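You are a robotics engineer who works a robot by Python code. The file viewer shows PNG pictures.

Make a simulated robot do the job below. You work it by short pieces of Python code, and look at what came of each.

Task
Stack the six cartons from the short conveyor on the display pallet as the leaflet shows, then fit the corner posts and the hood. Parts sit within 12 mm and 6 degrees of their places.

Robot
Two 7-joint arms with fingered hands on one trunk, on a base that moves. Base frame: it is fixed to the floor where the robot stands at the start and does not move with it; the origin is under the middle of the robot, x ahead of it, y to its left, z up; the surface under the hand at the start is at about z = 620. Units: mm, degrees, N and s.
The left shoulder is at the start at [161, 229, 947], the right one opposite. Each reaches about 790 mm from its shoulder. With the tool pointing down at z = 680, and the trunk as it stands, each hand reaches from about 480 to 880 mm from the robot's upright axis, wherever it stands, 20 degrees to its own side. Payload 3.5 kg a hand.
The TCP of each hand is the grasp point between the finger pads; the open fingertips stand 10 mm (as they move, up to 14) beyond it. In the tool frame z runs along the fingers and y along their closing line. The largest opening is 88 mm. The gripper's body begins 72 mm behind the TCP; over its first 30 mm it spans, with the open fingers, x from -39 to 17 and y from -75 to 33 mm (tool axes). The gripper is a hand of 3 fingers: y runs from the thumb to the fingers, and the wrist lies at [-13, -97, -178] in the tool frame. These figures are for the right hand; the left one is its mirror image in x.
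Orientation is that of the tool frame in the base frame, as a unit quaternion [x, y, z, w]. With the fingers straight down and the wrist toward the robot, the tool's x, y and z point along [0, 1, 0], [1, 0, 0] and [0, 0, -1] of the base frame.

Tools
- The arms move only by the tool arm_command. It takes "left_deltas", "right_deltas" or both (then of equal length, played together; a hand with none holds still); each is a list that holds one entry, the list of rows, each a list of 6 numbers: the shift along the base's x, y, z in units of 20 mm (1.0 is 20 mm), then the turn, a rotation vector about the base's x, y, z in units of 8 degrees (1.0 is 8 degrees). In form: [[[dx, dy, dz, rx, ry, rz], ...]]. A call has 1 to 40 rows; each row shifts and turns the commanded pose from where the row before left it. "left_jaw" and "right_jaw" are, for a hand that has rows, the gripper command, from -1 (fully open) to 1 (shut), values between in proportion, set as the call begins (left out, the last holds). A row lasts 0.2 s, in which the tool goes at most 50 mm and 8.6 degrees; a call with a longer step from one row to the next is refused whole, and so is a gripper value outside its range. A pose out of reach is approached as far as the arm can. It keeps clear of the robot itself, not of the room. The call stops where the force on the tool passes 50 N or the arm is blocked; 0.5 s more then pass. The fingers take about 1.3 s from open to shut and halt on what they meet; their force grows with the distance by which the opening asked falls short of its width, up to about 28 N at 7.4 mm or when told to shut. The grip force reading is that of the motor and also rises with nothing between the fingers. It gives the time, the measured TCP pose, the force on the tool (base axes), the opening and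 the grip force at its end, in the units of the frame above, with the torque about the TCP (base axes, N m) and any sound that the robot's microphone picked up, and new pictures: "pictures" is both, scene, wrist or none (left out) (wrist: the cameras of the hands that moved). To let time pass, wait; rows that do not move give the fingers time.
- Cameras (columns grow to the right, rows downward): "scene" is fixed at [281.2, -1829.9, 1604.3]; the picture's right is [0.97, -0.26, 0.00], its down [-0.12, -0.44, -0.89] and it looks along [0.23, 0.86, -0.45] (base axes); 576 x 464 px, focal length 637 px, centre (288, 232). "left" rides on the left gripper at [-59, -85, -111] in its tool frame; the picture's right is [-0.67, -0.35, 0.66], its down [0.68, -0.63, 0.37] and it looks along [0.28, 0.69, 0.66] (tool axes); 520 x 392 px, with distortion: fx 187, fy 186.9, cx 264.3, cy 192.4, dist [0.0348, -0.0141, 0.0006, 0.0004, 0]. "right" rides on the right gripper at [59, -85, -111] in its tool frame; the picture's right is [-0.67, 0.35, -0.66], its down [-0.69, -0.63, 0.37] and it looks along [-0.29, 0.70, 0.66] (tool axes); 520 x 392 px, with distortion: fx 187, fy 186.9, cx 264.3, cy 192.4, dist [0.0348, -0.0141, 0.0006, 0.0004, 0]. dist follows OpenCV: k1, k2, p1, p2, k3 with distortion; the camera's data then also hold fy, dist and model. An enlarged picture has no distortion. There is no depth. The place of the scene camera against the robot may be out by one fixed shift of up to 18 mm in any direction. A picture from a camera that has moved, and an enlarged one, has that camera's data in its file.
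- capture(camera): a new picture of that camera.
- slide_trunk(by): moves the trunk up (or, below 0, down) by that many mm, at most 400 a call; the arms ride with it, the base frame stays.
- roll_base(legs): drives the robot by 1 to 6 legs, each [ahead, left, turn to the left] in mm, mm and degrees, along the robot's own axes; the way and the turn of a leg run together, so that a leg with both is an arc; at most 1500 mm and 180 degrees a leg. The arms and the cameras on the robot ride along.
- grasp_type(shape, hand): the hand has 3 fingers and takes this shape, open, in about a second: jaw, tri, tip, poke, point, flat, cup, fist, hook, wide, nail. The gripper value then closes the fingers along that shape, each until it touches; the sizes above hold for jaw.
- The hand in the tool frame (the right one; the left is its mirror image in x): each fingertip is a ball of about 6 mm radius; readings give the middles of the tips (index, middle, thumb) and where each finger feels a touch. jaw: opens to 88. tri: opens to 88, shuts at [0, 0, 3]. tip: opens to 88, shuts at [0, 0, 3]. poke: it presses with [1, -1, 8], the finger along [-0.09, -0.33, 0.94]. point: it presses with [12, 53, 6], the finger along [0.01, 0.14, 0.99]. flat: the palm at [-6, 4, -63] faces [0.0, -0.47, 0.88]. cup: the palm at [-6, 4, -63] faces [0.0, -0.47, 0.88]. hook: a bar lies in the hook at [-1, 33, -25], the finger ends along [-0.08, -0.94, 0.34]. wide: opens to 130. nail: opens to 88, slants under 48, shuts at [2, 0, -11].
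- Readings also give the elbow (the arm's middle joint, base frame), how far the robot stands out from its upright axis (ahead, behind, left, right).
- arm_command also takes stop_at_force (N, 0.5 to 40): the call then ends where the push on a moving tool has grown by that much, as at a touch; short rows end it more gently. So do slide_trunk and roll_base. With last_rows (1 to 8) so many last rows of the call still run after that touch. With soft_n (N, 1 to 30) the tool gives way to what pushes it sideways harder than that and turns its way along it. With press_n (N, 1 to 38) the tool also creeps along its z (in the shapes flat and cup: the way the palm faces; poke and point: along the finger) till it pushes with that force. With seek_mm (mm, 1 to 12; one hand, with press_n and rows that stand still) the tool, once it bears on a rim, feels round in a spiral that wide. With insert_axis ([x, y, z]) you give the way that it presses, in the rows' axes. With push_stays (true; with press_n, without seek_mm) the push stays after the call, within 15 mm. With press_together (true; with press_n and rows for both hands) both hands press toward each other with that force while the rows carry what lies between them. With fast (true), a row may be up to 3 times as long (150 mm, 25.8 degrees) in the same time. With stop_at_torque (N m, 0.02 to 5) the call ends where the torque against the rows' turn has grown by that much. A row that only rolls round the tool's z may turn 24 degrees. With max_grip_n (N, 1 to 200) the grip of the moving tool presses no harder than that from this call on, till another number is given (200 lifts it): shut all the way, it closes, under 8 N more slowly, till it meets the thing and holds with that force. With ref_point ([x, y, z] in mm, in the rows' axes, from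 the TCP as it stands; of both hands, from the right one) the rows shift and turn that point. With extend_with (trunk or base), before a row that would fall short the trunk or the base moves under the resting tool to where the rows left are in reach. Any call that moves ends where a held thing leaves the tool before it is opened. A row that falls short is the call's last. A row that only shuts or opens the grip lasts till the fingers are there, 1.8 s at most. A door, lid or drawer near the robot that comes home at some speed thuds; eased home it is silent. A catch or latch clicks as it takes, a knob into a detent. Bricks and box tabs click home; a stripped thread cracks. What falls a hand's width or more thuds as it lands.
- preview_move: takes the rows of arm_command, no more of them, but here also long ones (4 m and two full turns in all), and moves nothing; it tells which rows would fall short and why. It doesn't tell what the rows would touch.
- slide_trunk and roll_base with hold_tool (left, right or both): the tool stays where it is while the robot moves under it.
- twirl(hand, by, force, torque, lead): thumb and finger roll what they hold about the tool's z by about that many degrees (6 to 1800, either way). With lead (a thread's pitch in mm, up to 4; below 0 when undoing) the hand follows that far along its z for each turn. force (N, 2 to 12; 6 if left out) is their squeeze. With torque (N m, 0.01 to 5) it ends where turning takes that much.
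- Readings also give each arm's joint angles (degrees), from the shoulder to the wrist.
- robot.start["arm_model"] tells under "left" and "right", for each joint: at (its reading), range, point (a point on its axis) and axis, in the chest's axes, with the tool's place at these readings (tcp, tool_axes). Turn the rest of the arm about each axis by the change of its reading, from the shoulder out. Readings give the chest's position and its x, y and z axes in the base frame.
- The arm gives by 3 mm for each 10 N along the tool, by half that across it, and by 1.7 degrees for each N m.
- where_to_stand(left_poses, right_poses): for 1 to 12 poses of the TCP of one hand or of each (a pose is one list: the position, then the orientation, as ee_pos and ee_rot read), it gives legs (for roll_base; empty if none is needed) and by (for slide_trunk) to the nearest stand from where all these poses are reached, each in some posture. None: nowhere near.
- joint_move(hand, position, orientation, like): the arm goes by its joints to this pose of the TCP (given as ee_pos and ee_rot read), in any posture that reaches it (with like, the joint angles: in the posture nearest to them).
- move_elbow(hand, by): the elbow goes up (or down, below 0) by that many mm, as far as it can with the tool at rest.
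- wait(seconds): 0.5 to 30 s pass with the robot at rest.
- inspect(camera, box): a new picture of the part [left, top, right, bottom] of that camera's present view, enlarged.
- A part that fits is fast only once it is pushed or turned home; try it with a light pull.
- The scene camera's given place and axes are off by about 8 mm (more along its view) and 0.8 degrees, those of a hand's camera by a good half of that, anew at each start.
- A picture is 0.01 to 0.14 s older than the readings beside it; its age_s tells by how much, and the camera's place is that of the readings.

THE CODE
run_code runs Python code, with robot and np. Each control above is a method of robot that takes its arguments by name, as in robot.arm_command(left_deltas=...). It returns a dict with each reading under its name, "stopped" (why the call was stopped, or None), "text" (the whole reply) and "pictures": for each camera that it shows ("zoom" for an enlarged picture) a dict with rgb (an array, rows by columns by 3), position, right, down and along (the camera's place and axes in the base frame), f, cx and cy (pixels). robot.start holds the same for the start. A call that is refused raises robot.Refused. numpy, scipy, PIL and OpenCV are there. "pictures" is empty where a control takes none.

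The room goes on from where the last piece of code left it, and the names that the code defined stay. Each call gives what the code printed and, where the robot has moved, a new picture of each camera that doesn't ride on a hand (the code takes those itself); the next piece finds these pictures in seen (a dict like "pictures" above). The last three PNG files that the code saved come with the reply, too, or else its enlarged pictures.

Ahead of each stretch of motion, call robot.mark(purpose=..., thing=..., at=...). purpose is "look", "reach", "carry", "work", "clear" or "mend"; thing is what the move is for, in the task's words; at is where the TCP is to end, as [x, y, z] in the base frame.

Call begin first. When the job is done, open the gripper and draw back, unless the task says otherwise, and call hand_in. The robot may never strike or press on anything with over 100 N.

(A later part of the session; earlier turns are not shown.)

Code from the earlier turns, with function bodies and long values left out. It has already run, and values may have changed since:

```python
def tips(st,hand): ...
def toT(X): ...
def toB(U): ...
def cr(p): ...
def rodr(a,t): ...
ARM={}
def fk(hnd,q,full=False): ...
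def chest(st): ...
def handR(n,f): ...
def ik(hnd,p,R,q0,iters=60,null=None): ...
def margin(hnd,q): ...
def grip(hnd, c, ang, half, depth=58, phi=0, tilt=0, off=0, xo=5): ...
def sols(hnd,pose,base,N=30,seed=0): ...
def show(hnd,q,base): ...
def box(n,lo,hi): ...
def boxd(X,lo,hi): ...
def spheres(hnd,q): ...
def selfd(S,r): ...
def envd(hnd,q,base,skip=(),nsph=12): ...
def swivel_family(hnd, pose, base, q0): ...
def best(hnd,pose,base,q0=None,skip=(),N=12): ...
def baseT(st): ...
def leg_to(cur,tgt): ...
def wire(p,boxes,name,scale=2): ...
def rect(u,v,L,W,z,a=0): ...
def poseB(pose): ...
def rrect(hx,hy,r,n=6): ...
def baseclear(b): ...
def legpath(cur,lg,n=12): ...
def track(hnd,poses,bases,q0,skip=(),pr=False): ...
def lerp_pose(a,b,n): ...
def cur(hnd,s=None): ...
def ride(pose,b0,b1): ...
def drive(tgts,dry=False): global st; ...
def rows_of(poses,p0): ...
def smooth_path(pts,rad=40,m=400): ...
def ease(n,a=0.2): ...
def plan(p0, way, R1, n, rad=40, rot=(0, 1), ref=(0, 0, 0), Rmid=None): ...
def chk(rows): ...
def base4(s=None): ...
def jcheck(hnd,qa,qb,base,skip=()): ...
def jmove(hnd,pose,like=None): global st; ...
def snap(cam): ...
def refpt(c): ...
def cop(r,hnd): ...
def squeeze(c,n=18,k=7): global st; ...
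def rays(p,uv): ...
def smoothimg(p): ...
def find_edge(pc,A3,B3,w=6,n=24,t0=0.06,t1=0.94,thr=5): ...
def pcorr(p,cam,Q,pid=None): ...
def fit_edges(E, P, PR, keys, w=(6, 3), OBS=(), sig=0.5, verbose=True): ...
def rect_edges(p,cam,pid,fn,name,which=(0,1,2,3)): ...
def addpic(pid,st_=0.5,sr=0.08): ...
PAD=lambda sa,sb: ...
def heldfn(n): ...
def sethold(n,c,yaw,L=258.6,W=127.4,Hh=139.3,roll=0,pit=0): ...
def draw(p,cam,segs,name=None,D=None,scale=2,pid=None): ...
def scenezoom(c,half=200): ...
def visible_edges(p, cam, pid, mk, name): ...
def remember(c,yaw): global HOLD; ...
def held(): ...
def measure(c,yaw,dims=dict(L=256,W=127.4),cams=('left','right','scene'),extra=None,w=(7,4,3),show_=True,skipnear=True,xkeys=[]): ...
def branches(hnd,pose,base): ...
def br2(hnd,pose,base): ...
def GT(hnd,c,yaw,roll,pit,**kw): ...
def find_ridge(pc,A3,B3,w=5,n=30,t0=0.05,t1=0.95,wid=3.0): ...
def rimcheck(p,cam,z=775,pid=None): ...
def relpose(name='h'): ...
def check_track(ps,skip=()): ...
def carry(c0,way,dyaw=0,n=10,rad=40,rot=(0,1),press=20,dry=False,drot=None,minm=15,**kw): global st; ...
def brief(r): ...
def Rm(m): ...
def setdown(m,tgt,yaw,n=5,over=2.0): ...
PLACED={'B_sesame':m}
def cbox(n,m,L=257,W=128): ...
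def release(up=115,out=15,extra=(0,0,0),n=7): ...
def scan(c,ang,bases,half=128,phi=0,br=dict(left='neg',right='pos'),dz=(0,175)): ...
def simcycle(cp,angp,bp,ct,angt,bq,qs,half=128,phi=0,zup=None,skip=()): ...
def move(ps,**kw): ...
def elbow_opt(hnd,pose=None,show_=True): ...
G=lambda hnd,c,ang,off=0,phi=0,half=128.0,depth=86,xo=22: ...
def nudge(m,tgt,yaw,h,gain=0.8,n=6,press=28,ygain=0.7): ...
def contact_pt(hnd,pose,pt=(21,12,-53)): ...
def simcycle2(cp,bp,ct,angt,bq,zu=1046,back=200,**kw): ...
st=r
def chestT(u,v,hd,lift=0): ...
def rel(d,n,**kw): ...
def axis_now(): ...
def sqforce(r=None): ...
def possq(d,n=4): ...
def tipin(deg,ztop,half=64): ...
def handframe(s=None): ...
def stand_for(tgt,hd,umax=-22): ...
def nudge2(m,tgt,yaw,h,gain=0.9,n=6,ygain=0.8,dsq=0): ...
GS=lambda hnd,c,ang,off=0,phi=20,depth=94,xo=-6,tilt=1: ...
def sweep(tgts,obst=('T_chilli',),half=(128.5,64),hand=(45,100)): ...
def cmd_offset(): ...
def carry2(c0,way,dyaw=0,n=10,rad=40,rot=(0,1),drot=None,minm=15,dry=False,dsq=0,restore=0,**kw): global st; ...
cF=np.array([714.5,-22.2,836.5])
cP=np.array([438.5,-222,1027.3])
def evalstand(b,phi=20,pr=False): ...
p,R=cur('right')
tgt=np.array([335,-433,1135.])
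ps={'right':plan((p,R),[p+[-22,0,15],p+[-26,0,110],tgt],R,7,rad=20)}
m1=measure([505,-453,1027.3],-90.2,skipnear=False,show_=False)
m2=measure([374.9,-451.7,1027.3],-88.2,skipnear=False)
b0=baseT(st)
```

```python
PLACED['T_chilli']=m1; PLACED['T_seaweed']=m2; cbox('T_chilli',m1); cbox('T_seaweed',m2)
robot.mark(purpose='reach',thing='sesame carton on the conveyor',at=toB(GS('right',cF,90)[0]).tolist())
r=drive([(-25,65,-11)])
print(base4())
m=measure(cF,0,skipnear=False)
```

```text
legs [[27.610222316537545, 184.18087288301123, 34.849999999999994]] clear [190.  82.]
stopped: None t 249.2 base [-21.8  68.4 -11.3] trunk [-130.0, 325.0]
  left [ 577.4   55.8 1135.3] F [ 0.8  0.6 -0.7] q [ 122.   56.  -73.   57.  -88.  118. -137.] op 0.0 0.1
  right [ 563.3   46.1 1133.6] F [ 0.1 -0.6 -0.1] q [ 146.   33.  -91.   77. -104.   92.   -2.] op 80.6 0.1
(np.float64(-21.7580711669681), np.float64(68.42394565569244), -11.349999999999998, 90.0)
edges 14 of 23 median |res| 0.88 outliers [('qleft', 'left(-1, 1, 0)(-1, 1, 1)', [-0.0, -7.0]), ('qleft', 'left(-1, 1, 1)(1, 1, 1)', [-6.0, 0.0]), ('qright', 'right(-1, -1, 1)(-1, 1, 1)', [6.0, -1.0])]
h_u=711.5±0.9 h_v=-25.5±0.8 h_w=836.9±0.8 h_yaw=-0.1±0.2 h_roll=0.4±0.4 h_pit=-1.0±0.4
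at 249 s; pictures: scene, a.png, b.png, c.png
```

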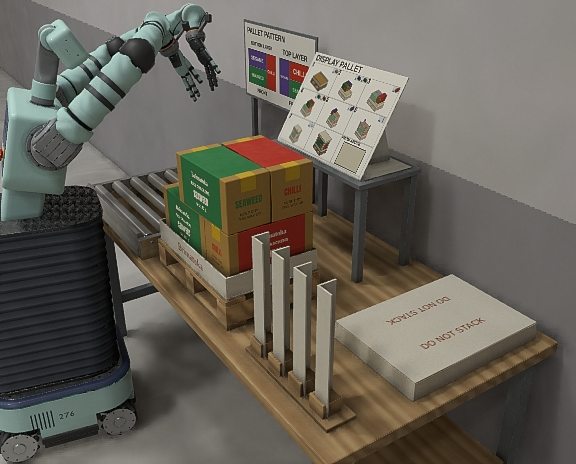

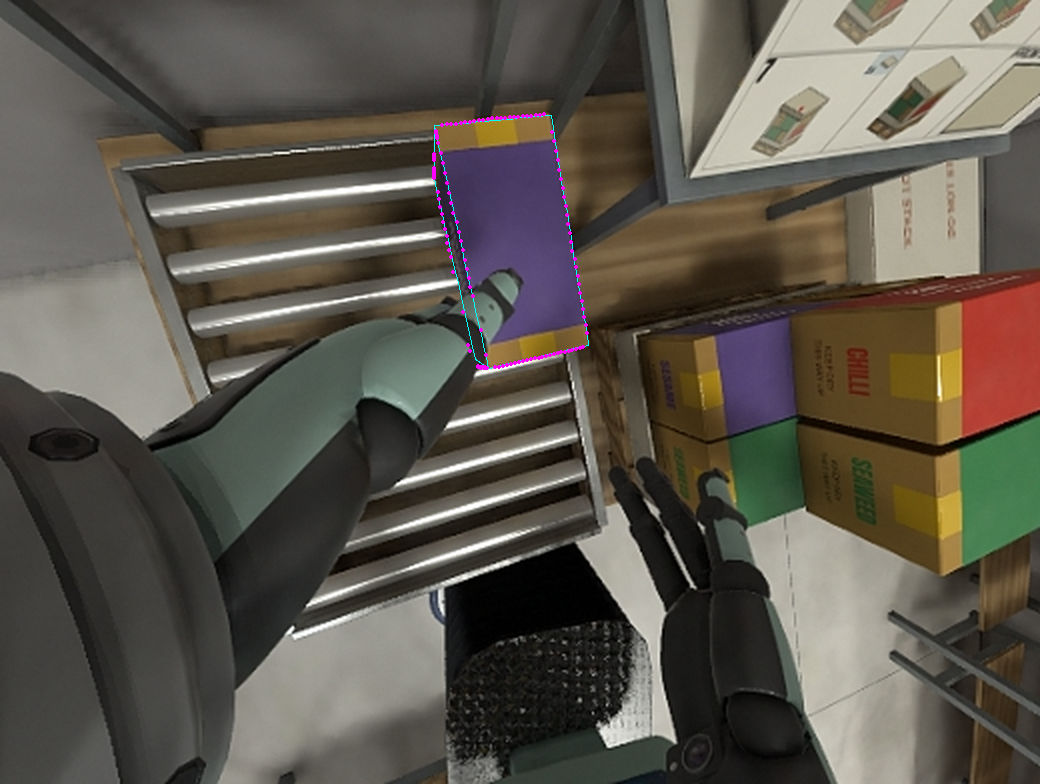

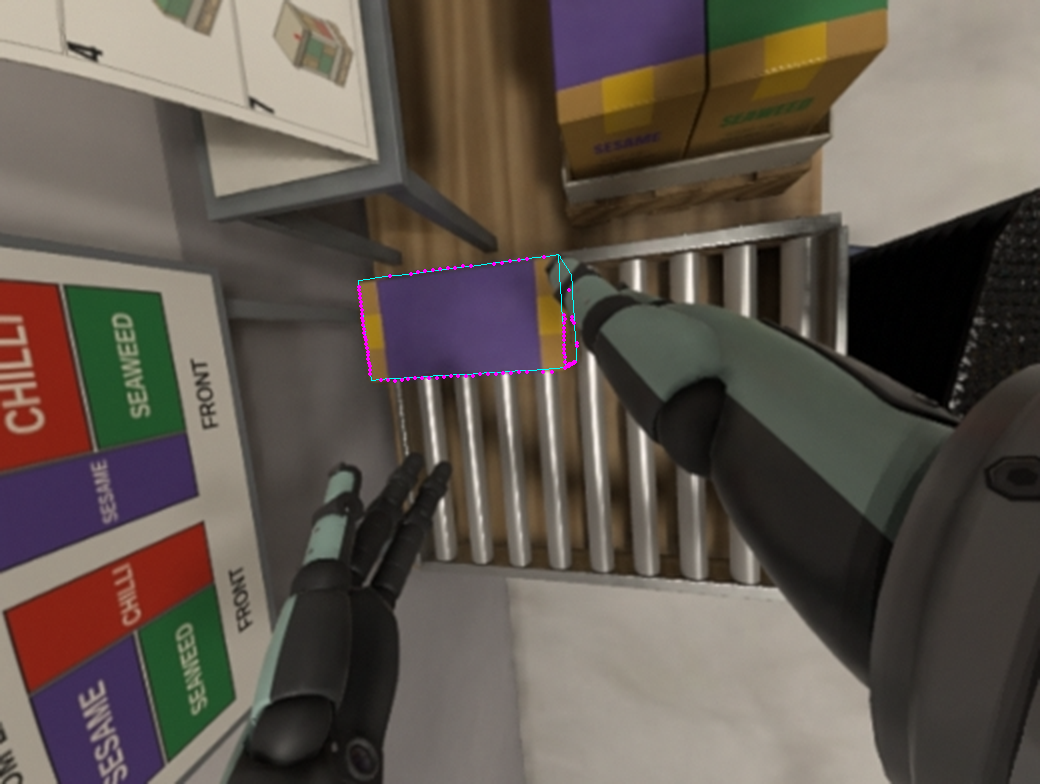

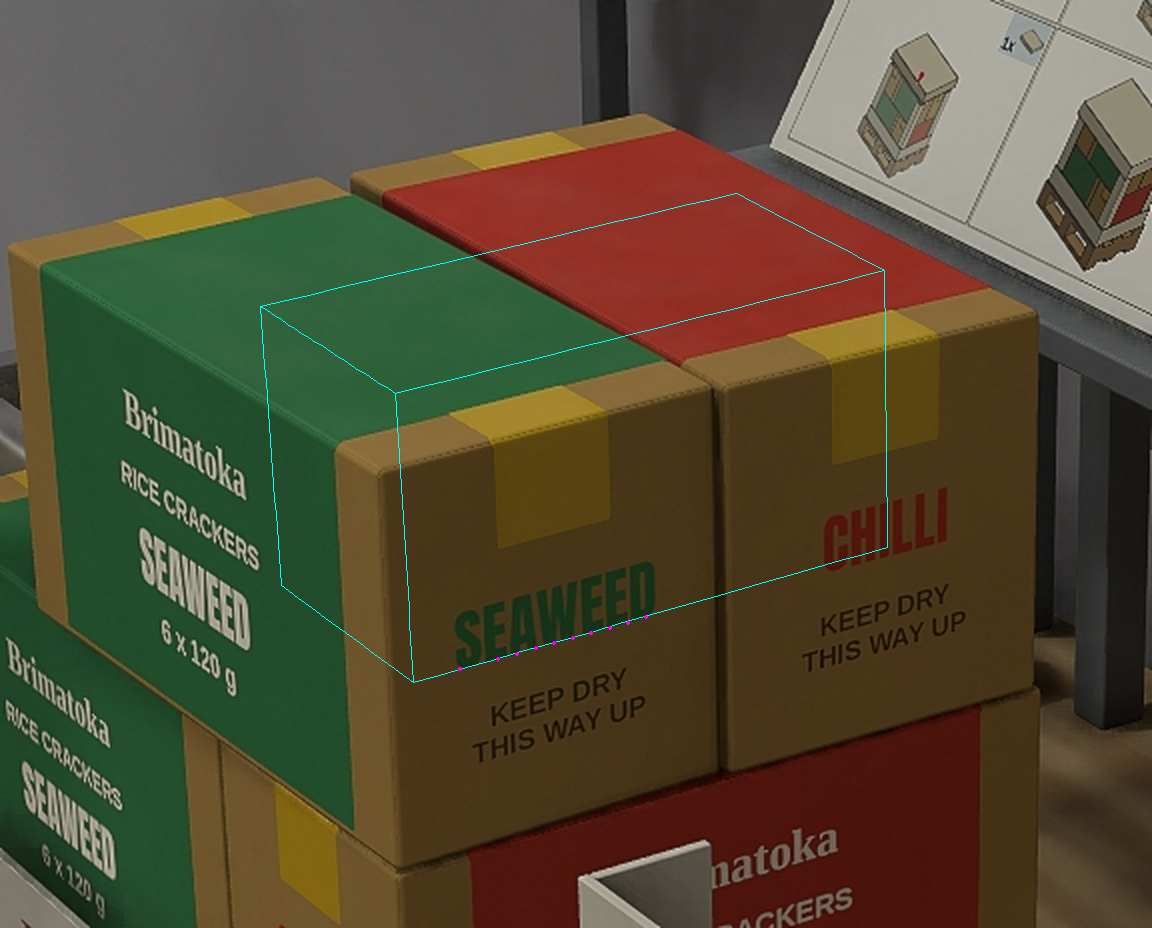

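```python
m=measure(cF,0,cams=('left','right'),skipnear=False,show_=False)
b3=baseT(st)
def approach(hnd,p0,c,off=9):
    g=GS(hnd,c,90,off=off); R=g[1]
    hov=g[0]+[-95,0,135]
    a=plan(p0,[hov+[-20,0,60],hov],R,12,rad=40,rot=(0,0.9))
    b=plan((hov,R),[g[0]+[-50,0,40],g[0]],R,7,rad=30)
    return a,b
for L in (45,65):
  for hnd in ('left','right'):
    p,R=cur(hnd); p0=(p+[0,0,L-90],R)
    c_,Rc=chestT(*b3,L); q0,e=ik(hnd,Rc.T@(p0[0]-c_),Rc.T@R,st[hnd+'_joint angles'])
    a,b=approach(hnd,p0,cF)
    print(L,hnd,chk(rows_of(a,p0)))
    q,info=track(hnd,a+b,[(*b3,L)]*(len(a)+len(b)),q0,skip=('F0',),pr=(L==45 and hnd=='right')); print(q.round(0),info)
```

```text
edges 12 of 14 median |res| 0.57 outliers [('qleft', 'left(-1, 1, 0)(-1, 1, 1)', [-0.0, -8.0]), ('qleft', 'left(-1, 1, 1)(1, 1, 1)', [-5.0, 1.0]), ('qright', 'right(-1, -1, 0)(-1, 1, 0)', [-4.0, 1.0])]
h_u=711.7±0.8 h_v=-24.3±0.9 h_w=839.4±1.5 h_yaw=-0.0±0.2 h_roll=0.1±0.4 h_pit=-0.3±0.6
45 left (np.float64(16.0), np.float64(5.7))
[ 103.   54.  -82.   79. -103.   57.  -51.] {'err': np.float64(0.0), 'margin': 41, 'self': 132, 'env': (172, 'conv', 8)}
45 right (np.float64(18.7), np.float64(5.9))
[ 150.   37.  -87.   82. -107.   95.   -3.] 0 77 (126, 'T_seaweed', 2)
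[ 146.   40.  -85.   85. -109.   94.   -7.] 0 84 (107, 'T_seaweed', 2)
[ 142.   44.  -82.   89. -109.   91.  -12.] 0 93 (86, 'T_seaweed', 2)
[ 138.   47.  -81.   92. -108.   88.  -17.] 0 101 (68, 'T_seaweed', 2)
[ 134.   50.  -79.   93. -107.   85.  -24.] 0 109 (52, 'T_seaweed', 2)
[ 130.   53.  -78.   94. -104.   82.  -32.] 0 116 (38, 'T_seaweed', 2)
[ 127.   55.  -77.   93. -102.   80.  -41.] 0 121 (28, 'T_seaweed', 2)
[124.  56. -76.  92. -99.  78. -50.] 0 125 (17, 'T_seaweed', 3)
[120.  56. -75.  89. -96.  77. -59.] 0 128 (3, 'T_seaweed', 3)
[118.  54. -75.  86. -93.  76. -69.] 0 128 (-10, 'T_seaweed', 3)
[116.  54. -75.  85. -93.  75. -70.] 0 129 (-17, 'T_seaweed', 3)
[116.  53. -76.  84. -93.  74. -70.] 0 129 (-21, 'T_seaweed', 3)
[115.  52. -76.  83. -93.  73. -71.] 0 129 (-27, 'T_seaweed', 3)
[112.  50. -77.  81. -94.  70. -72.] 0 128 (-41, 'T_seaweed', 3)
[110.  48. -77.  77. -94.  68. -74.] 0 128 (-55, 'T_seaweed', 3)
[108.  45. -78.  73. -93.  66. -76.] 0 127 (-58, 'T_seaweed', 3)
[107.  41. -78.  65. -92.  66. -81.] 0 124 (-42, 'T_seaweed', 3)
[106.  35. -78.  55. -90.  66. -88.] 0 118 (-18, 'T_seaweed', 3)
[106.  32. -78.  48. -89.  67. -92.] 0 114 (-2, 'T_seaweed', 3)
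[106.  32. -78.  48. -89.  67. -92.] {'err': np.float64(0.0), 'margin': 20, 'self': 77, 'env': (-58, 'T_seaweed', 3)}
65 left (np.float64(17.8), np.float64(5.7))
[  99.   50.  -83.   74. -101.   54.  -53.] {'err': np.float64(0.0), 'margin': 41, 'self': 131, 'env': (172, 'conv', 8)}
65 right (np.float64(20.1), np.float64(5.9))
[102.  27. -78.  39. -86.  66. -98.] {'err': np.float64(0.0), 'margin': 23, 'self': 76, 'env': (-48, 'T_seaweed', 3)}
at 249 s; pictures: none, as the robot has not moved
```

```python
cF=np.array([713,-23.3,836.5])
L=50; b=(*b3,L)
def famprint(hnd,pose,b,q0,skip=(),step=2):
    c_,Rc=chestT(*b)
    for q in swivel_family(hnd,pose,b,q0)[::step]:
        S,rr=spheres(hnd,q); el=c_+Rc@fk(hnd,q,True)[2][3]
        print('  ',q.round(0),'m%.0f'%margin(hnd,q),'self%.0f'%selfd(S,rr),envd(hnd,q,b,skip,8),el.round(0))
g=GS('right',cF,90,off=9)
for nm,pose in (('hov',(g[0]+[-95,0,135],g[1])),('pick',GS('right',cF,90)),('place',GS('right',cP,90))):
    print(nm); famprint('right',pose,b,[134,54,-101,91,-72,56,-66],skip=('F0',))
```

```text
hov
   [ 154.   39. -143.   84.   -9.   43. -105.] m4 self87 (120, 'T_seaweed', 5) [ 283. -247. 1210.]
   [ 151.   43. -137.   84.  -21.   43.  -97.] m10 self93 (111, 'T_seaweed', 5) [ 285. -266. 1201.]
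   [ 147.   46. -130.   84.  -32.   45.  -90.] m17 self99 (97, 'T_seaweed', 2) [ 288. -283. 1188.]
   [ 143.   49. -122.   84.  -44.   47.  -84.] m25 self104 (81, 'T_seaweed', 2) [ 291. -300. 1174.]
   [ 138.   51. -114.   84.  -54.   51.  -78.] m32 self110 (64, 'T_seaweed', 2) [ 295. -315. 1157.]
   [ 133.   53. -105.   84.  -65.   55.  -75.] m37 self116 (47, 'T_seaweed', 2) [ 299. -328. 1137.]
   [127.  54. -96.  85. -75.  61. -72.] m43 self121 (29, 'T_seaweed', 2) [ 304. -338. 1115.]
   [121.  54. -86.  85. -84.  66. -71.] m49 self125 (9, 'T_seaweed', 3) [ 308. -346. 1092.]
   [115.  53. -76.  84. -93.  73. -70.] m55 self130 (-16, 'T_seaweed', 3) [ 313. -350. 1067.]
   [ 109.   51.  -67.   84. -101.   80.  -71.] m60 self133 (-41, 'T_seaweed', 3) [ 318. -350. 1042.]
   [ 104.   49.  -57.   84. -110.   87.  -73.] m54 self136 (-66, 'T_seaweed', 3) [ 323. -347. 1017.]
   [  99.   45.  -48.   84. -119.   95.  -76.] m45 self138 (-75, 'T_seaweed', 3) [ 328. -341.  992.]
   [  95.   42.  -40.   84. -129.  102.  -80.] m35 self138 (-65, 'T_seaweed', 3) [ 332. -331.  969.]
   [  92.   37.  -33.   84. -138.  110.  -84.] m26 self136 (-52, 'T_seaweed', 3) [ 336. -318.  948.]
   [  89.   33.  -26.   83. -148.  117.  -90.] m16 self133 (-36, 'T_seaweed', 3) [ 339. -302.  930.]
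   [  87.   28.  -20.   83. -158.  125.  -96.] m6 self129 (-27, 'B_seaweed', 3) [ 341. -286.  914.]
pick
   [ 127.   21. -146.   46.   -0.   50. -118.] m1 self77 (34, 'shelf', 7) [ 364. -196. 1065.]
   [ 125.   23. -137.   46.  -12.   50. -112.] m10 self82 (34, 'shelf', 7) [ 364. -209. 1060.]
   [ 123.   26. -129.   46.  -24.   50. -107.] m18 self87 (34, 'shelf', 7) [ 364. -221. 1053.]
   [ 120.   28. -120.   47.  -36.   51. -102.] m27 self92 (34, 'shelf', 7) [ 364. -232. 1044.]
   [ 117.   29. -111.   47.  -48.   53.  -98.] m36 self98 (24, 'T_seaweed', 3) [ 363. -242. 1033.]
   [ 114.   30. -102.   47.  -60.   56.  -95.] m45 self103 (16, 'T_seaweed', 3) [ 363. -250. 1020.]
   [110.  31. -93.  47. -72.  60. -93.] m45 self107 (10, 'T_seaweed', 3) [ 362. -256. 1007.]
   [107.  31. -83.  47. -83.  64. -92.] m45 self111 (6, 'T_seaweed', 3) [ 361. -260.  991.]
   [103.  30. -73.  47. -94.  69. -92.] m45 self114 (5, 'T_seaweed', 3) [ 360. -261.  976.]
   [  99.   28.  -63.   47. -105.   74.  -93.] m45 self116 (7, 'T_seaweed', 3) [ 359. -259.  960.]
   [  96.   26.  -54.   46. -116.   79.  -94.] m44 self117 (4, 'B_seaweed', 3) [ 358. -255.  945.]
   [  94.   24.  -44.   46. -127.   84.  -97.] m37 self116 (-11, 'B_seaweed', 3) [ 356. -248.  931.]
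   [  91.   21.  -35.   46. -138.   89. -100.] m26 self114 (-23, 'B_seaweed', 3) [ 355. -239.  918.]
   [  89.   17.  -25.   46. -148.   94. -104.] m16 self112 (-34, 'B_seaweed', 3) [ 353. -228.  907.]
   [  88.   14.  -16.   46. -159.   98. -108.] m5 self108 (-43, 'B_seaweed', 3) [ 352. -215.  898.]
place
   [ 167.  100. -134.  115.  -69.   73.  -93.] m3 self183 (71, 'T_seaweed', 6) [  84. -457. 1136.]
   [ 157.  101. -122.  115.  -71.   75.  -92.] m13 self185 (69, 'T_seaweed', 6) [  87. -461. 1126.]
   [ 147.  102. -110.  115.  -73.   77.  -92.] m23 self186 (67, 'T_seaweed', 6) [  89. -464. 1117.]
   [136. 102. -99. 116. -74.  79. -91.] m28 self188 (65, 'T_seaweed', 6) [  91. -467. 1110.]
   [126. 102. -87. 116. -75.  80. -90.] m28 self189 (64, 'T_seaweed', 6) [  93. -469. 1103.]
   [115. 102. -75. 115. -77.  82. -90.] m29 self190 (63, 'T_seaweed', 6) [  95. -471. 1096.]
   [105. 102. -63. 115. -78.  84. -90.] m29 self191 (61, 'T_seaweed', 6) [  98. -473. 1088.]
   [ 95. 100. -51. 115. -80.  86. -89.] m29 self193 (59, 'T_seaweed', 6) [ 101. -476. 1078.]
   [ 85.  98. -40. 114. -83.  89. -89.] m30 self194 (57, 'T_seaweed', 6) [ 106. -478. 1066.]
   [ 76.  95. -28. 114. -87.  93. -88.] m30 self195 (50, 'T_seaweed', 5) [ 114. -481. 1049.]
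   [ 70.  90. -18. 113. -94. 100. -89.] m31 self196 (39, 'T_seaweed', 5) [ 125. -482. 1027.]
   [  66.   84.  -10.  113. -102.  108.  -90.] m31 self196 (25, 'T_seaweed', 5) [ 141. -481. 1000.]
   [  64.   78.   -4.  113. -111.  117.  -92.] m31 self193 (11, 'T_seaweed', 5) [ 159. -475.  974.]
   [  64.   72.    1.  113. -120.  127.  -96.] m31 self190 (-2, 'T_seaweed', 5) [ 176. -466.  951.]
   [  64.   66.    4.  113. -130.  136. -101.] m28 self186 (-13, 'T_seaweed', 5) [ 193. -456.  932.]
   [  65.   62.    7.  113. -139.  146. -107.] m18 self182 (-22, 'T_seaweed', 5) [ 207. -445.  918.]
   [  66.   58.    9.  113. -149.  155. -114.] m9 self178 (-28, 'T_seaweed', 5) [ 218. -436.  908.]
at 249 s; pictures: none, as the robot has not moved
```

```python
robot.mark(purpose='reach',thing='sesame carton on the conveyor',at=toB(GS('right',cF,90)[0]).tolist())
st=robot.slide_trunk(by=-40); brief(st)
ps={}
for hnd in ('left','right'):
    g=GS(hnd,cF,90,off=10); hov=g[0]+[-85,0,215]
    ps[hnd]=plan(cur(hnd),[hov],g[1],12)
check_track(ps,skip=('F0',))
print({k:(v[-1][0],cur(k)[0]) for k,v in ps.items()})
```

```text
stopped: None t 250.3 base [-21.9  68.4 -11.3] trunk [-90.0, 365.0]
  left [ 574.1   57.6 1098.5] F [ 0.1 -0.1  0.2] q [ 125.   60.  -69.   64.  -90.  118. -132.] op 0.0 0.0
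  right [ 560.4   46.7 1096. ] F [ 0.4  0.8 -0.7] q [ 151.   35.  -89.   80. -106.   96.   -1.] op 80.6 0.0
 track left [ 122.   64.  -73.   93. -103.   83.  -47.] {'err': np.float64(0.0), 'margin': 42, 'self': 132, 'env': (264, 'board', 7)}
 track right [123.  51. -74.  74. -91.  84. -78.] {'err': np.float64(0.0), 'margin': 21, 'self': 76, 'env': (17, 'T_seaweed', 2)}
{'left': (array([ 611.4,    5.9, 1019.7]), array([ 574.1,   57.6, 1098.5])), 'right': (array([ 611.4,  -52.5, 1019.7]), array([ 560.4,   46.7, 1096. ]))}
at 250 s; pictures: scene
```

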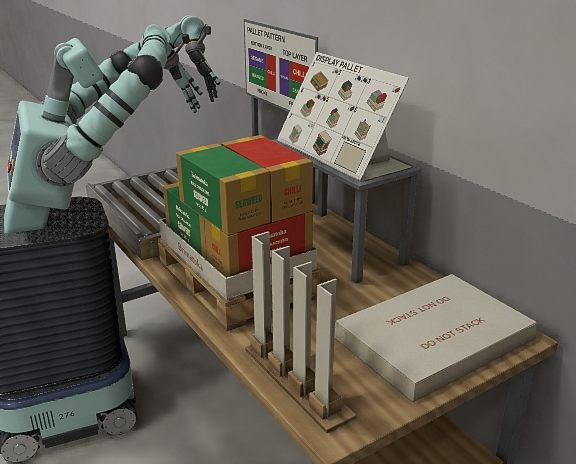

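```python
ps={}
for hnd in ('left','right'):
    g=GS(hnd,cF,90,off=10); hov=g[0]+[-85,45,230]
    ps[hnd]=plan(cur(hnd),[hov],g[1],11)
q,info=track('right',ps['right'],[base4()]*11,st['right_joint angles'],skip=('F0',)); print(q.round(0),info)
assert info['env'][0]>40
r=move(ps)
famprint('right',cur('right'),base4(),st['right_joint angles'],skip=('F0',))
print(toT(st['right_elbow']))
```

```text
[126.  45. -74.  71. -92.  85. -75.] {'err': np.float64(0.0), 'margin': 21, 'self': 76, 'env': (30, 'T_seaweed', 2)}
Traceback (most recent call last):
  File "code108", line 7, in <module>
    assert info['env'][0]>40
           ^^^^^^^^^^^^^^^^^
AssertionError
at 250 s; pictures: none, as the robot has not moved
```

```python
gl=GS('left',cF,90,off=10); gr=GS('right',cF,90,off=10)
hl=(gl[0]+[-90,0,140],gl[1]); hr=(gr[0]+[-90,0,140],gr[1])
fam=swivel_family('right',hr,base4(),[143,49,-122,84,-44,47,-84])
qh=min(fam,key=lambda q:abs(q[2]+124)); print(qh.round(0))
jcheck('right',st['right_joint angles'],qh,base4())
ps={'left':plan(cur('left'),[hl[0]+[0,35,60],hl[0]],hl[1],12,rad=40)}
check_track(ps,skip=('F0',))
# distance between the hands while only the left moves
def handpts(hnd,pose):
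    s=-1 if hnd=='left' else 1
    X=np.array([(-13,-64,-134),(62,-92,-120),(-5,-25,-95),(0,10,-75),(0,50,-40),(0,85,-15),(35,40,-35)])*[s,1,1]
    return pose[0]+X@pose[1].T, np.array([40,22,24,16,14,10,10])
def handdist(pl,pr):
    A_,ra=handpts('left',pl); B_,rb=handpts('right',pr)
    return round((np.linalg.norm(A_[:,None]-B_[None],axis=2)-ra[:,None]-rb[None]).min())
print([handdist(p_,cur('right')) for p_ in ps['left']])
c_,Rc=chestT(*base4())
qa=np.array(st['right_joint angles'])
print([handdist(hl,(lambda pr:(c_+Rc@pr[0],Rc@pr[1]))(fk('right',qa*(1-t)+qh*t))) for t in np.linspace(0,1,11)])
```

```text
[ 145.   47. -126.   82.  -38.   47.  -88.]
[ 531.   -1. 1029.] 74 (139, 'T_seaweed', 1)
[ 539.  -12. 1011.] 76 (135, 'T_seaweed', 1)
[547. -22. 992.] 79 (130, 'T_seaweed', 2)
[554. -30. 975.] 81 (124, 'T_seaweed', 2)
[562. -39. 958.] 84 (119, 'T_seaweed', 2)
[571. -47. 942.] 86 (113, 'T_seaweed', 2)
[580. -55. 927.] 89 (108, 'T_seaweed', 2)
[591. -64. 914.] 92 (103, 'T_seaweed', 2)
[603. -74. 902.] 95 (98, 'T_seaweed', 2)
[615. -87. 892.] 98 (93, 'T_seaweed', 2)
[ 629. -103.  883.] 101 (88, 'T_seaweed', 2)
 track left [ 114.   65.  -75.  101. -107.   74.  -39.] {'err': np.float64(0.0), 'margin': 43, 'self': 133, 'env': (257, 'leaf1', 9)}
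[100, 106, 110, 107, 103, 99, 94, 89, 74, 60, 50, 45]
[44, 51, 59, 58, 63, 72, 83, 92, 106, 121, 137]
at 250 s; pictures: none, as the robot has not moved
```

```python
print([handdist(cur('left'),(lambda pr:(c_+Rc@pr[0],Rc@pr[1]))(fk('right',qa*(1-t)+qh*t))) for t in np.linspace(0,1,11)])
ps={'left':plan(cur('left'),[hl[0]+[0,10,60],hl[0]],hl[1],11,rad=40)}
dd=[handdist(p_,hr) for p_ in ps['left']]; print(dd)
assert min(dd)>50
r=jmove('right',hr,like=qh)
r=move(ps)
print(toT(st['right_elbow']))
m=measure(cF,0,cams=('left','right'),skipnear=False)
```

```text
[98, 91, 88, 92, 93, 86, 87, 94, 106, 123, 143]
[143, 144, 147, 150, 148, 144, 142, 140, 137, 137, 137]
stopped: None t 252.7 base [-21.8  68.3 -11.3] trunk [-90.0, 365.0]
  left [ 575.9   56.3 1095.4] F [ 0.3  0.2 -0.8] q [ 126.   60.  -69.   64.  -90.  119. -133.] op 0.0 0.0
  right [606.  -52.2 945.3] F [-0.3 -0.1 -0.2] q [ 145.   48. -124.   84.  -41.   48.  -85.] op 80.6 0.1
stopped: None t 256.1 base [-21.8  68.3 -11.3] trunk [-90.0, 365.0]
  left [605.3   6.3 946.1] F [ 0.9 -0.3 -0.1] q [ 108.   64.  -66.  102. -113.   81.  -42.] op 0.0 0.1
  right [606.2 -52.3 945.6] F [-1.   0.  -1.4] q [ 145.   48. -124.   84.  -41.   48.  -85.] op 80.6 0.1
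   err left [-1.1  0.4  1.4] [ 0.2  0.2 -0. ]
[ 288.1 -297.  1176.2]
edges 11 of 11 median |res| 0.62 outliers [('qleft', 'left(-1, 1, 0)(-1, 1, 1)', [-5.0, 2.0]), ('qleft', 'left(-1, 1, 1)(1, 1, 1)', [0.0, -5.0])]
h_u=711.9±0.7 h_v=-23.9±0.8 h_w=838.3±1.0 h_yaw=-0.3±0.2 h_roll=-1.5±0.4 h_pit=-0.9±0.4
at 256 s; pictures: scene, a.png, b.png
```

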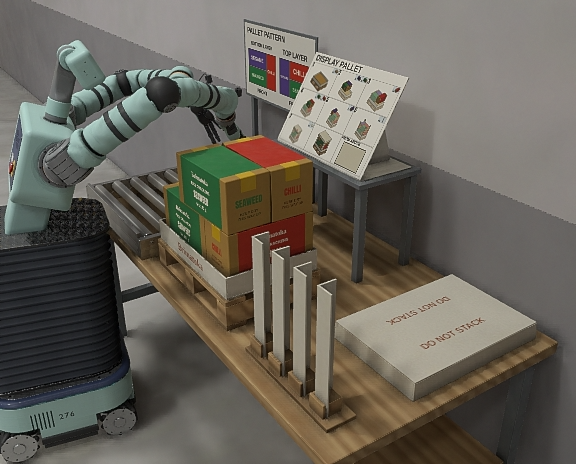

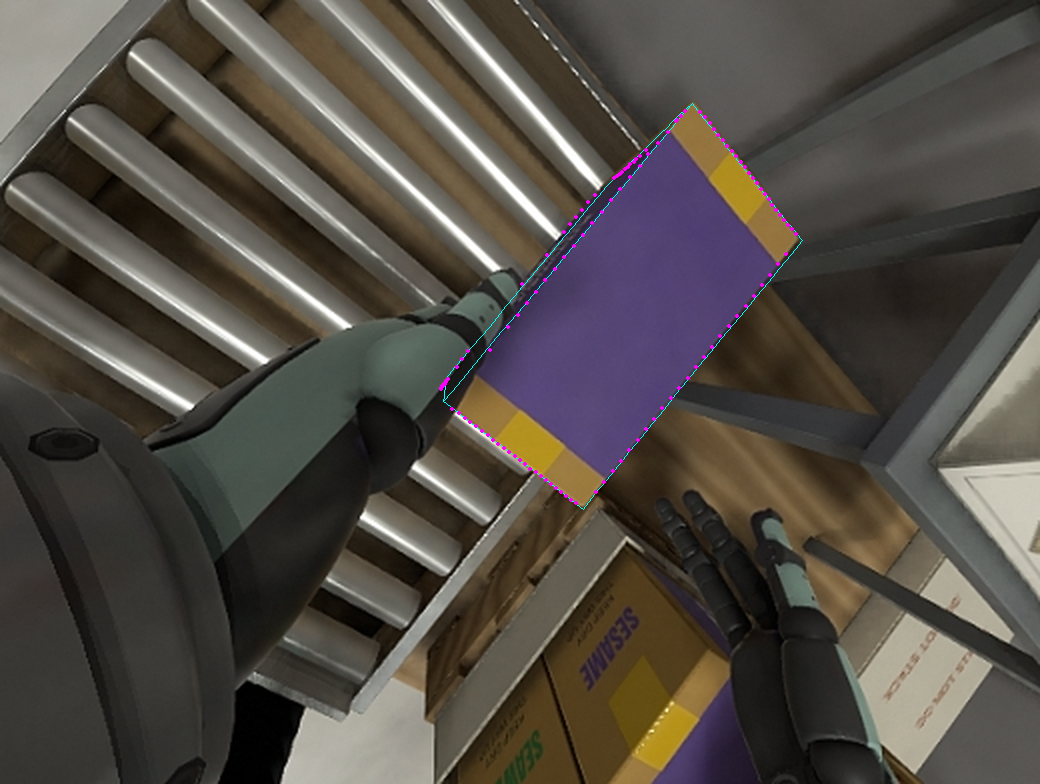

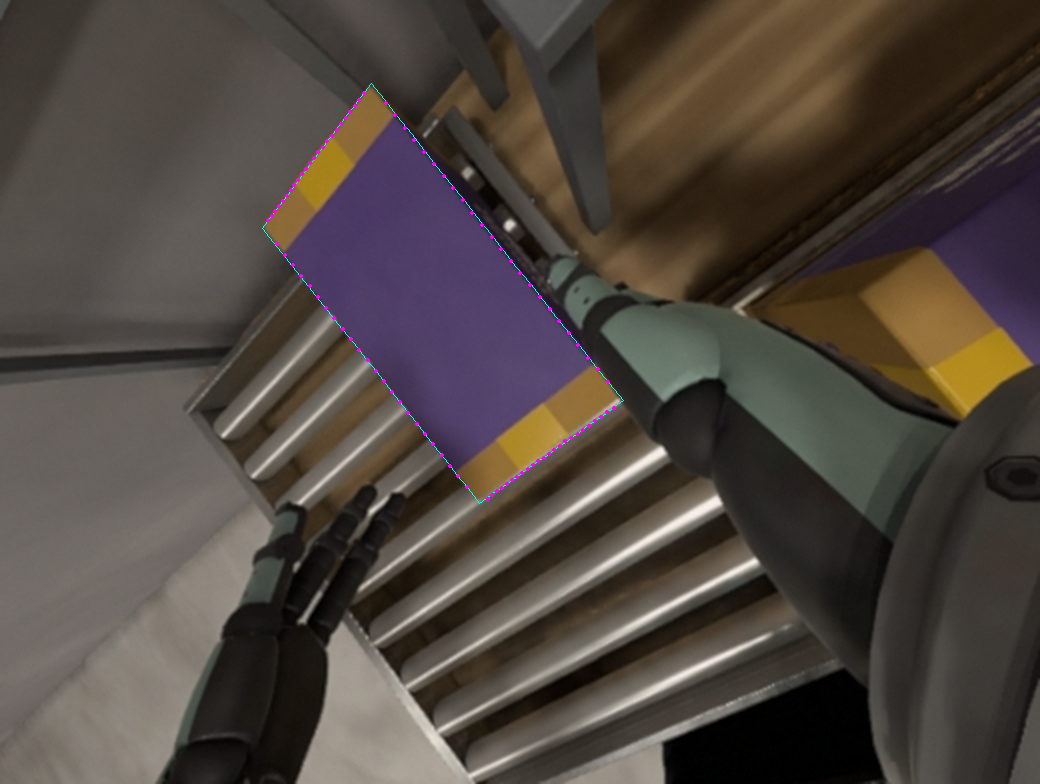

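```python
cF=np.array([712.3,-23.5,837.0]); ps={}
for hnd in ('left','right'):
    g=GS(hnd,cF,90,off=5); p,R=cur(hnd); s=1 if hnd=='left' else -1
    ps[hnd]=plan((p,R),[g[0]+[-55,s*5,45],g[0]+[-15,s*2,8],g[0]],g[1],9,rad=30)
q,info=track('right',ps['right'],[base4()]*9,st['right_joint angles'],skip=('F0',),pr=True)
check_track(ps,skip=('F0',))
A_,ra=handpts('right',ps['right'][-1]); print(A_.round(0))
```

```text
[ 139.   49. -116.   82.  -50.   50.  -82.] 0 107 (65, 'T_seaweed', 2)
[ 133.   49. -111.   80.  -58.   51.  -79.] 0 110 (43, 'T_seaweed', 2)
[ 128.   49. -106.   79.  -63.   52.  -78.] 0 113 (24, 'T_seaweed', 2)
[ 123.   48. -102.   77.  -68.   52.  -77.] 0 115 (6, 'T_seaweed', 3)
[119.  46. -99.  73. -71.  53. -78.] 0 117 (-14, 'T_seaweed', 3)
[115.  43. -96.  68. -73.  55. -81.] 0 117 (-30, 'T_seaweed', 3)
[112.  39. -93.  61. -74.  57. -85.] 0 115 (-26, 'T_seaweed', 3)
[110.  34. -91.  52. -75.  60. -90.] 0 112 (-7, 'T_seaweed', 3)
[109.  32. -89.  47. -76.  61. -93.] 0 110 (4, 'T_seaweed', 3)
 track left [ 101.   52.  -80.   78. -105.   57.  -50.] {'err': np.float64(0.0), 'margin': 43, 'self': 147, 'env': (173, 'conv', 8)}
 track right [109.  32. -89.  47. -76.  61. -93.] {'err': np.float64(0.0), 'margin': 31, 'self': 107, 'env': (-30, 'T_seaweed', 3)}
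[[ 643. -138.  912.]
 [ 707. -113.  955.]
 [ 669. -121.  865.]
 [ 687. -119.  829.]
 [ 705. -106.  780.]
 [ 719. -100.  740.]
 [ 735.  -97.  799.]]
at 256 s; pictures: none, as the robot has not moved
```

```python
args={hnd+'_deltas':[rows_of(ps[hnd],cur(hnd))] for hnd in ps}
pr=robot.preview_move(**args); print(pr['text']); print(pr.keys())
def track0(hnd,poses,base,q0,W=None,sub=4):
    q=np.array(q0,float); c,Rc=chestT(*base); out=[]
    p0,R0=fk(hnd,q); prev=(c+Rc@p0,Rc@R0)
    for pose in poses:
        for pp in lerp_pose(prev,pose,sub):
            q,e=ik(hnd,Rc.T@(pp[0]-c),Rc.T@pp[1],q,iters=10)
        prev=pose; out.append(q.copy())
    return out
q0=[126,60,-69,64,-90,119,-133]; p0,R0=fk('left',np.array(q0,float)); c_,Rc=chestT(*base4()); P0=(c_+Rc@p0,Rc@R0)
pl=plan(P0,[hl[0]+[0,10,60],hl[0]],hl[1],11,rad=40)
print('pinv',track0('left',pl,base4(),q0)[-1].round(0),'null',track('left',pl,[base4()]*11,q0)[0].round(0),'real',st['left_joint angles'])
print('elbow before',c_+Rc@fk('left',np.array(q0,float),True)[2][3],'after',toT(st['left_elbow']))
famprint('left',cur('left'),base4(),st['left_joint angles'],step=2)
for q in track0('right',ps['right'],base4(),st['right_joint angles']): print(q.round(0),envd('right',q,base4(),('F0',),10))
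```

```text
every row is in reach
left fingertips at the last pose, as now bent (base frame): [[669.0, 292.0, 749.0], [656.0, 287.0, 734.0], [678.0, 297.0, 793.0]]
right fingertips at the last pose, as now bent (base frame): [[720.0, 142.0, 750.0], [706.0, 136.0, 734.0], [730.0, 142.0, 793.0]]
dict_keys(['stopped', 'text', 'every row is in reach', 'left fingertips at the last pose, as now bent (base frame)', 'right fingertips at the last pose, as now bent (base frame)', 'pictures'])
pinv [ 108.   63.  -66.  101. -113.   80.  -42.] null [ 114.   65.  -75.  101. -107.   74.  -39.] real [108.2, 64.0, -65.8, 102.0, -112.9, 81.0, -41.5]
elbow before [ 423.7  351.1 1124.9] after [ 427.2  385.7 1053.4]
   [ 161.   49. -146.  100.  -34.   29.  -60.] m1 self107 (230, 'F0', 7) [ 356.  298. 1235.]
   [ 158.   53. -140.  100.  -46.   32.  -52.] m7 self112 (230, 'F0', 7) [ 365.  313. 1225.]
   [ 155.   56. -134.  100.  -57.   36.  -46.] m13 self118 (230, 'F0', 7) [ 374.  329. 1211.]
   [ 150.   60. -126.  101.  -68.   41.  -41.] m20 self124 (230, 'F0', 7) [ 384.  344. 1194.]
   [ 144.   63. -117.  101.  -77.   47.  -38.] m26 self130 (230, 'F0', 7) [ 394.  358. 1174.]
   [ 137.   65. -107.  101.  -85.   53.  -37.] m33 self135 (230, 'F0', 7) [ 404.  369. 1151.]
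   [130.  66. -97. 101. -93.  60. -37.] m40 self140 (230, 'F0', 7) [ 412.  377. 1128.]
   [ 122.   66.  -86.  101. -100.   67.  -38.] m43 self144 (230, 'F0', 7) [ 421.  383. 1104.]
   [ 115.   65.  -76.  101. -106.   74.  -39.] m43 self148 (230, 'F0', 7) [ 428.  385. 1079.]
   [ 108.   63.  -66.  101. -113.   81.  -42.] m43 self152 (230, 'F0', 7) [ 435.  384. 1053.]
   [ 101.   61.  -57.  101. -120.   88.  -45.] m43 self155 (230, 'F0', 7) [ 440.  380. 1026.]
   [  96.   57.  -48.  101. -127.   96.  -49.] m37 self156 (230, 'F0', 7) [ 444.  373. 1000.]
   [  91.   53.  -40.  100. -136.  104.  -53.] m28 self156 (219, 'conv', 3) [447. 362. 974.]
   [  87.   48.  -33.  100. -144.  112.  -59.] m20 self154 (195, 'conv', 3) [448. 349. 950.]
   [  85.   43.  -26.  100. -153.  120.  -65.] m11 self151 (174, 'conv', 3) [448. 333. 929.]
   [  82.   39.  -21.  100. -162.  128.  -72.] m2 self147 (155, 'conv', 3) [446. 317. 910.]
[ 143.   47. -124.   82.  -41.   48.  -87.] (80, 'T_seaweed', 2)
[ 140.   46. -123.   80.  -40.   46.  -87.] (69, 'T_seaweed', 2)
[ 137.   45. -123.   79.  -40.   44.  -88.] (59, 'T_seaweed', 2)
[ 134.   43. -123.   76.  -40.   43.  -89.] (48, 'T_seaweed', 2)
[ 131.   41. -122.   73.  -40.   42.  -90.] (38, 'T_seaweed', 2)
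[ 128.   39. -121.   68.  -40.   43.  -92.] (29, 'T_seaweed', 3)
[ 124.   35. -120.   61.  -39.   46.  -95.] (21, 'T_seaweed', 3)
[ 121.   31. -118.   52.  -39.   49.  -99.] (16, 'shelf', 9)
[ 119.   29. -118.   47.  -39.   52. -102.] (14, 'shelf', 9)
at 256 s; pictures: scene
```

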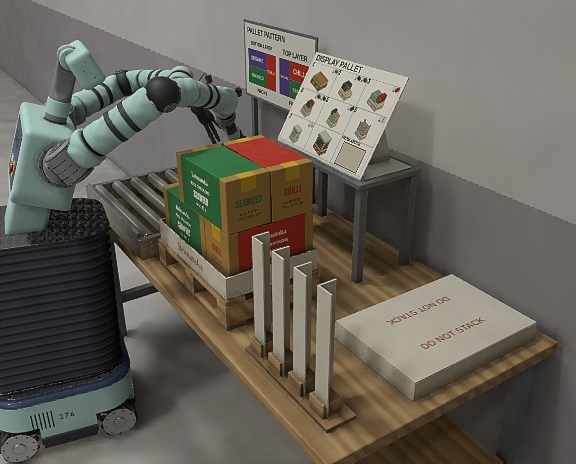

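```python
def track(hnd,poses,bases,q0,skip=(),pr=False):
    q=np.array(q0,float); mm=1e9; sd=1e9; ed=(1e9,); me=0
    c,Rc=chestT(*bases[0]); p0,R0=fk(hnd,q); prev=(c+Rc@p0,Rc@R0)
    for pose,base in zip(poses,bases):
        c,Rc=chestT(*base)
        for pp in lerp_pose(prev,pose,3): q,e=ik(hnd,Rc.T@(pp[0]-c),Rc.T@pp[1],q,iters=12)
        prev=pose
        S,r=spheres(hnd,q); mm=min(mm,margin(hnd,q)); sd=min(sd,selfd(S,r)); ed=min(ed,envd(hnd,q,base,skip,10)); me=max(me,e)
        if pr: print(q.round(0),round(e),round(selfd(S,r)),envd(hnd,q,base,skip,8),envd(hnd,q,base,skip,10))
    return q,dict(err=round(me,1),margin=round(mm),self=round(sd),env=ed)
ps={}
for hnd in ('left','right'):
    g=GS(hnd,cF,90,off=5); p,R=cur(hnd); s=1 if hnd=='left' else -1
    ps[hnd]=plan((p,R),[g[0]+[-18,s*4,75],g[0]],g[1],9,rad=45)
q,info=track('right',ps['right'],[base4()]*9,st['right_joint angles'],skip=('F0',),pr=True)
```

```text
[ 143.   47. -123.   80.  -41.   49.  -87.] 0 101 (79, 'T_seaweed', 2) (79, 'T_seaweed', 2)
[ 139.   44. -123.   76.  -40.   49.  -89.] 0 99 (68, 'T_seaweed', 2) (68, 'T_seaweed', 2)
[ 136.   42. -122.   70.  -40.   50.  -92.] 0 96 (57, 'T_seaweed', 2) (57, 'T_seaweed', 2)
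[ 133.   39. -121.   65.  -40.   51.  -94.] 0 94 (48, 'T_seaweed', 2) (48, 'T_seaweed', 2)
[ 130.   37. -120.   60.  -40.   52.  -96.] 0 93 (41, 'T_seaweed', 2) (41, 'T_seaweed', 2)
[ 126.   34. -119.   56.  -39.   52.  -98.] 0 93 (34, 'T_seaweed', 3) (34, 'T_seaweed', 3)
[ 124.   32. -119.   52.  -39.   52. -100.] 0 93 (29, 'T_seaweed', 3) (29, 'T_seaweed', 3)
[ 121.   30. -118.   49.  -39.   52. -101.] 0 94 (28, 'T_seaweed', 3) (18, 'shelf', 9)
[ 119.   29. -118.   47.  -39.   52. -102.] 0 95 (29, 'T_seaweed', 3) (14, 'shelf', 9)
at 256 s; pictures: none, as the robot has not moved
```

```python
r=move(ps)
print(toT(st['right_elbow']))
m=measure(cF,0,cams=('left','right'))
for hnd in ('left','right'): print(hnd,toT(tips(st,hnd)).round(1).tolist(),contact_pt(hnd,cur(hnd)))
```

```text
stopped: None t 258.9 base [-21.8  68.3 -11.3] trunk [-90.0, 365.0]
  left [698.8   1.3 804.7] F [ 1.  -0.8  0.9] q [  95.   52.  -69.   79. -114.   65.  -52.] op 0.0 0.1
  right [694.1 -48.8 803.8] F [-0.2 -0.3 -0.2] q [ 120.   31. -117.   52.  -42.   50.  -98.] op 80.6 0.0
   err left [ 3.1  0.7 -0.5] [ 0.1 -0.1  0.4]
   err right [-1.6 -1.1 -1.4] [-0.1 -0.  -0. ]
[ 358.8 -247.5 1048.5]
edges 4 of 6 median |res| 0.06 outliers []
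h_u=715.8±1.1 h_v=-24.4±1.2 h_w=837.1±0.6 h_yaw=-0.0±0.4 h_roll=-0.3±0.5 h_pit=0.0±0.2
left [[728.5, 58.0, 749.3], [714.7, 56.9, 733.9], [738.9, 58.7, 793.5]] [713.5  54.  824.7]
right [[724.9, -103.4, 749.0], [710.5, -103.0, 733.5], [734.9, -106.4, 792.7]] [ 709.2 -101.4  823.7]
at 259 s; pictures: scene, a.png, b.png
```

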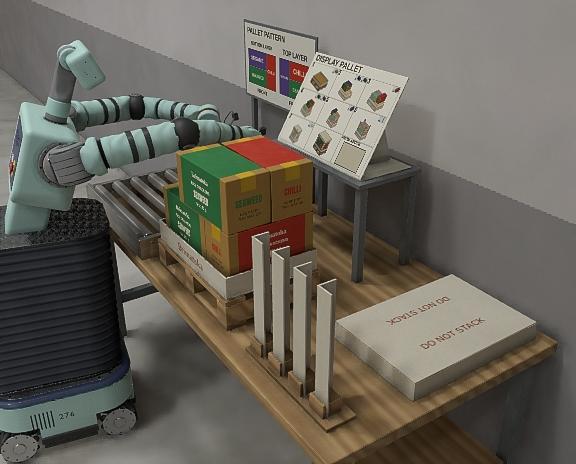

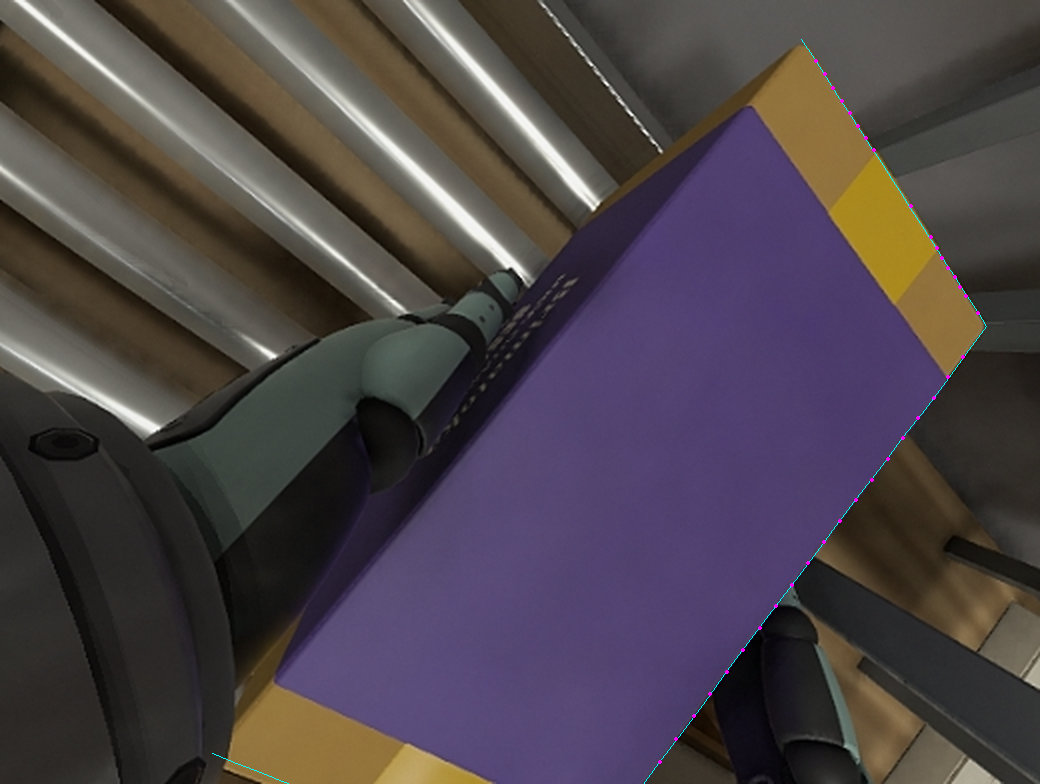

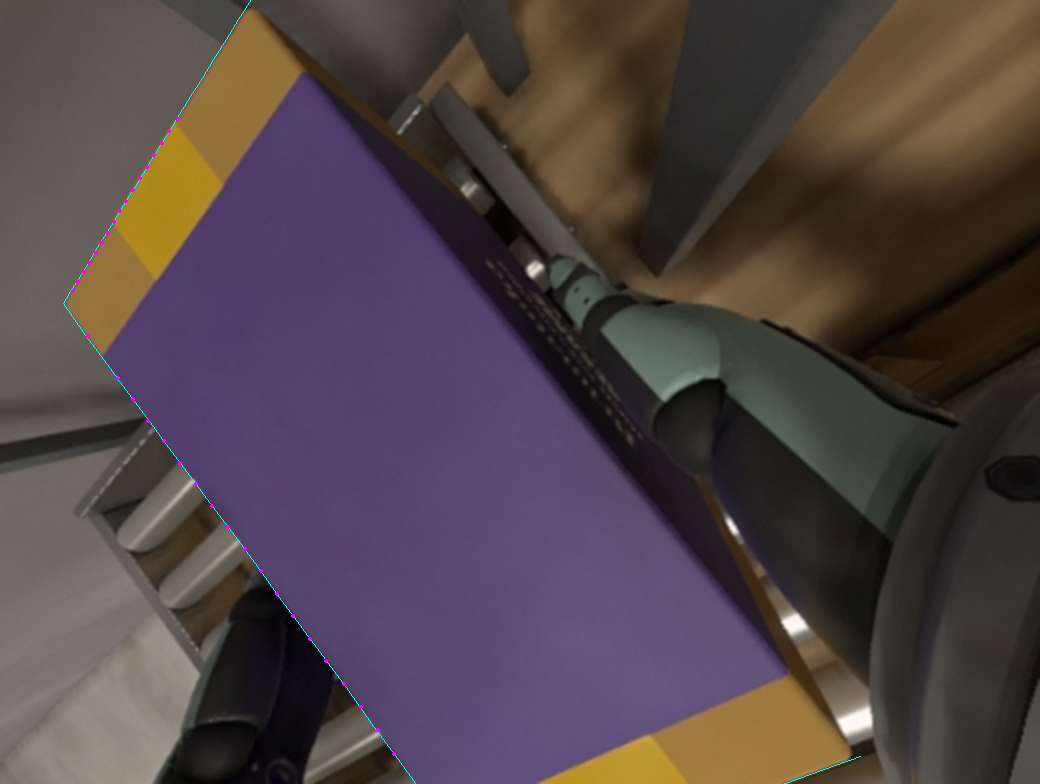

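```python
r=rel(dict(left=[-2,-17,0],right=[3,17,1]),4); print(sqforce())
for hnd in ('left','right'): print(hnd,cop(st,hnd),contact_pt(hnd,cur(hnd)))
```

```text
stopped: None t 260.2 base [-21.8  68.3 -11.3] trunk [-90.0, 365.0]
  left [697.7 -12.2 805. ] F [ 1.2 10.4  0.9] q [  96.   50.  -70.   78. -115.   65.  -51.] op 0.0 0.0
  right [700.  -34.8 806. ] F [ -2.  -10.6  -0.5] q [ 120.   29. -117.   49.  -42.   50.  -97.] op 80.6 0.0
  * left_touch [[-10.3, 79.6, -17.3], [8.4, 87.1, -13.4], [-19.6, 3.1, -57.0]]
  * right_touch [[9.2, 79.0, -17.9], [-9.2, 87.7, -13.5], [18.8, 3.3, -56.6]]
10.51334969429125
left (array([707., -14., 815.]), array([ 1.2, 10.4,  0.9])) [712.2  40.5 824.9]
right (array([718., -39., 813.]), array([ -2. , -10.6,  -0.5])) [714.5 -87.6 825.9]
at 260 s; pictures: scene
```

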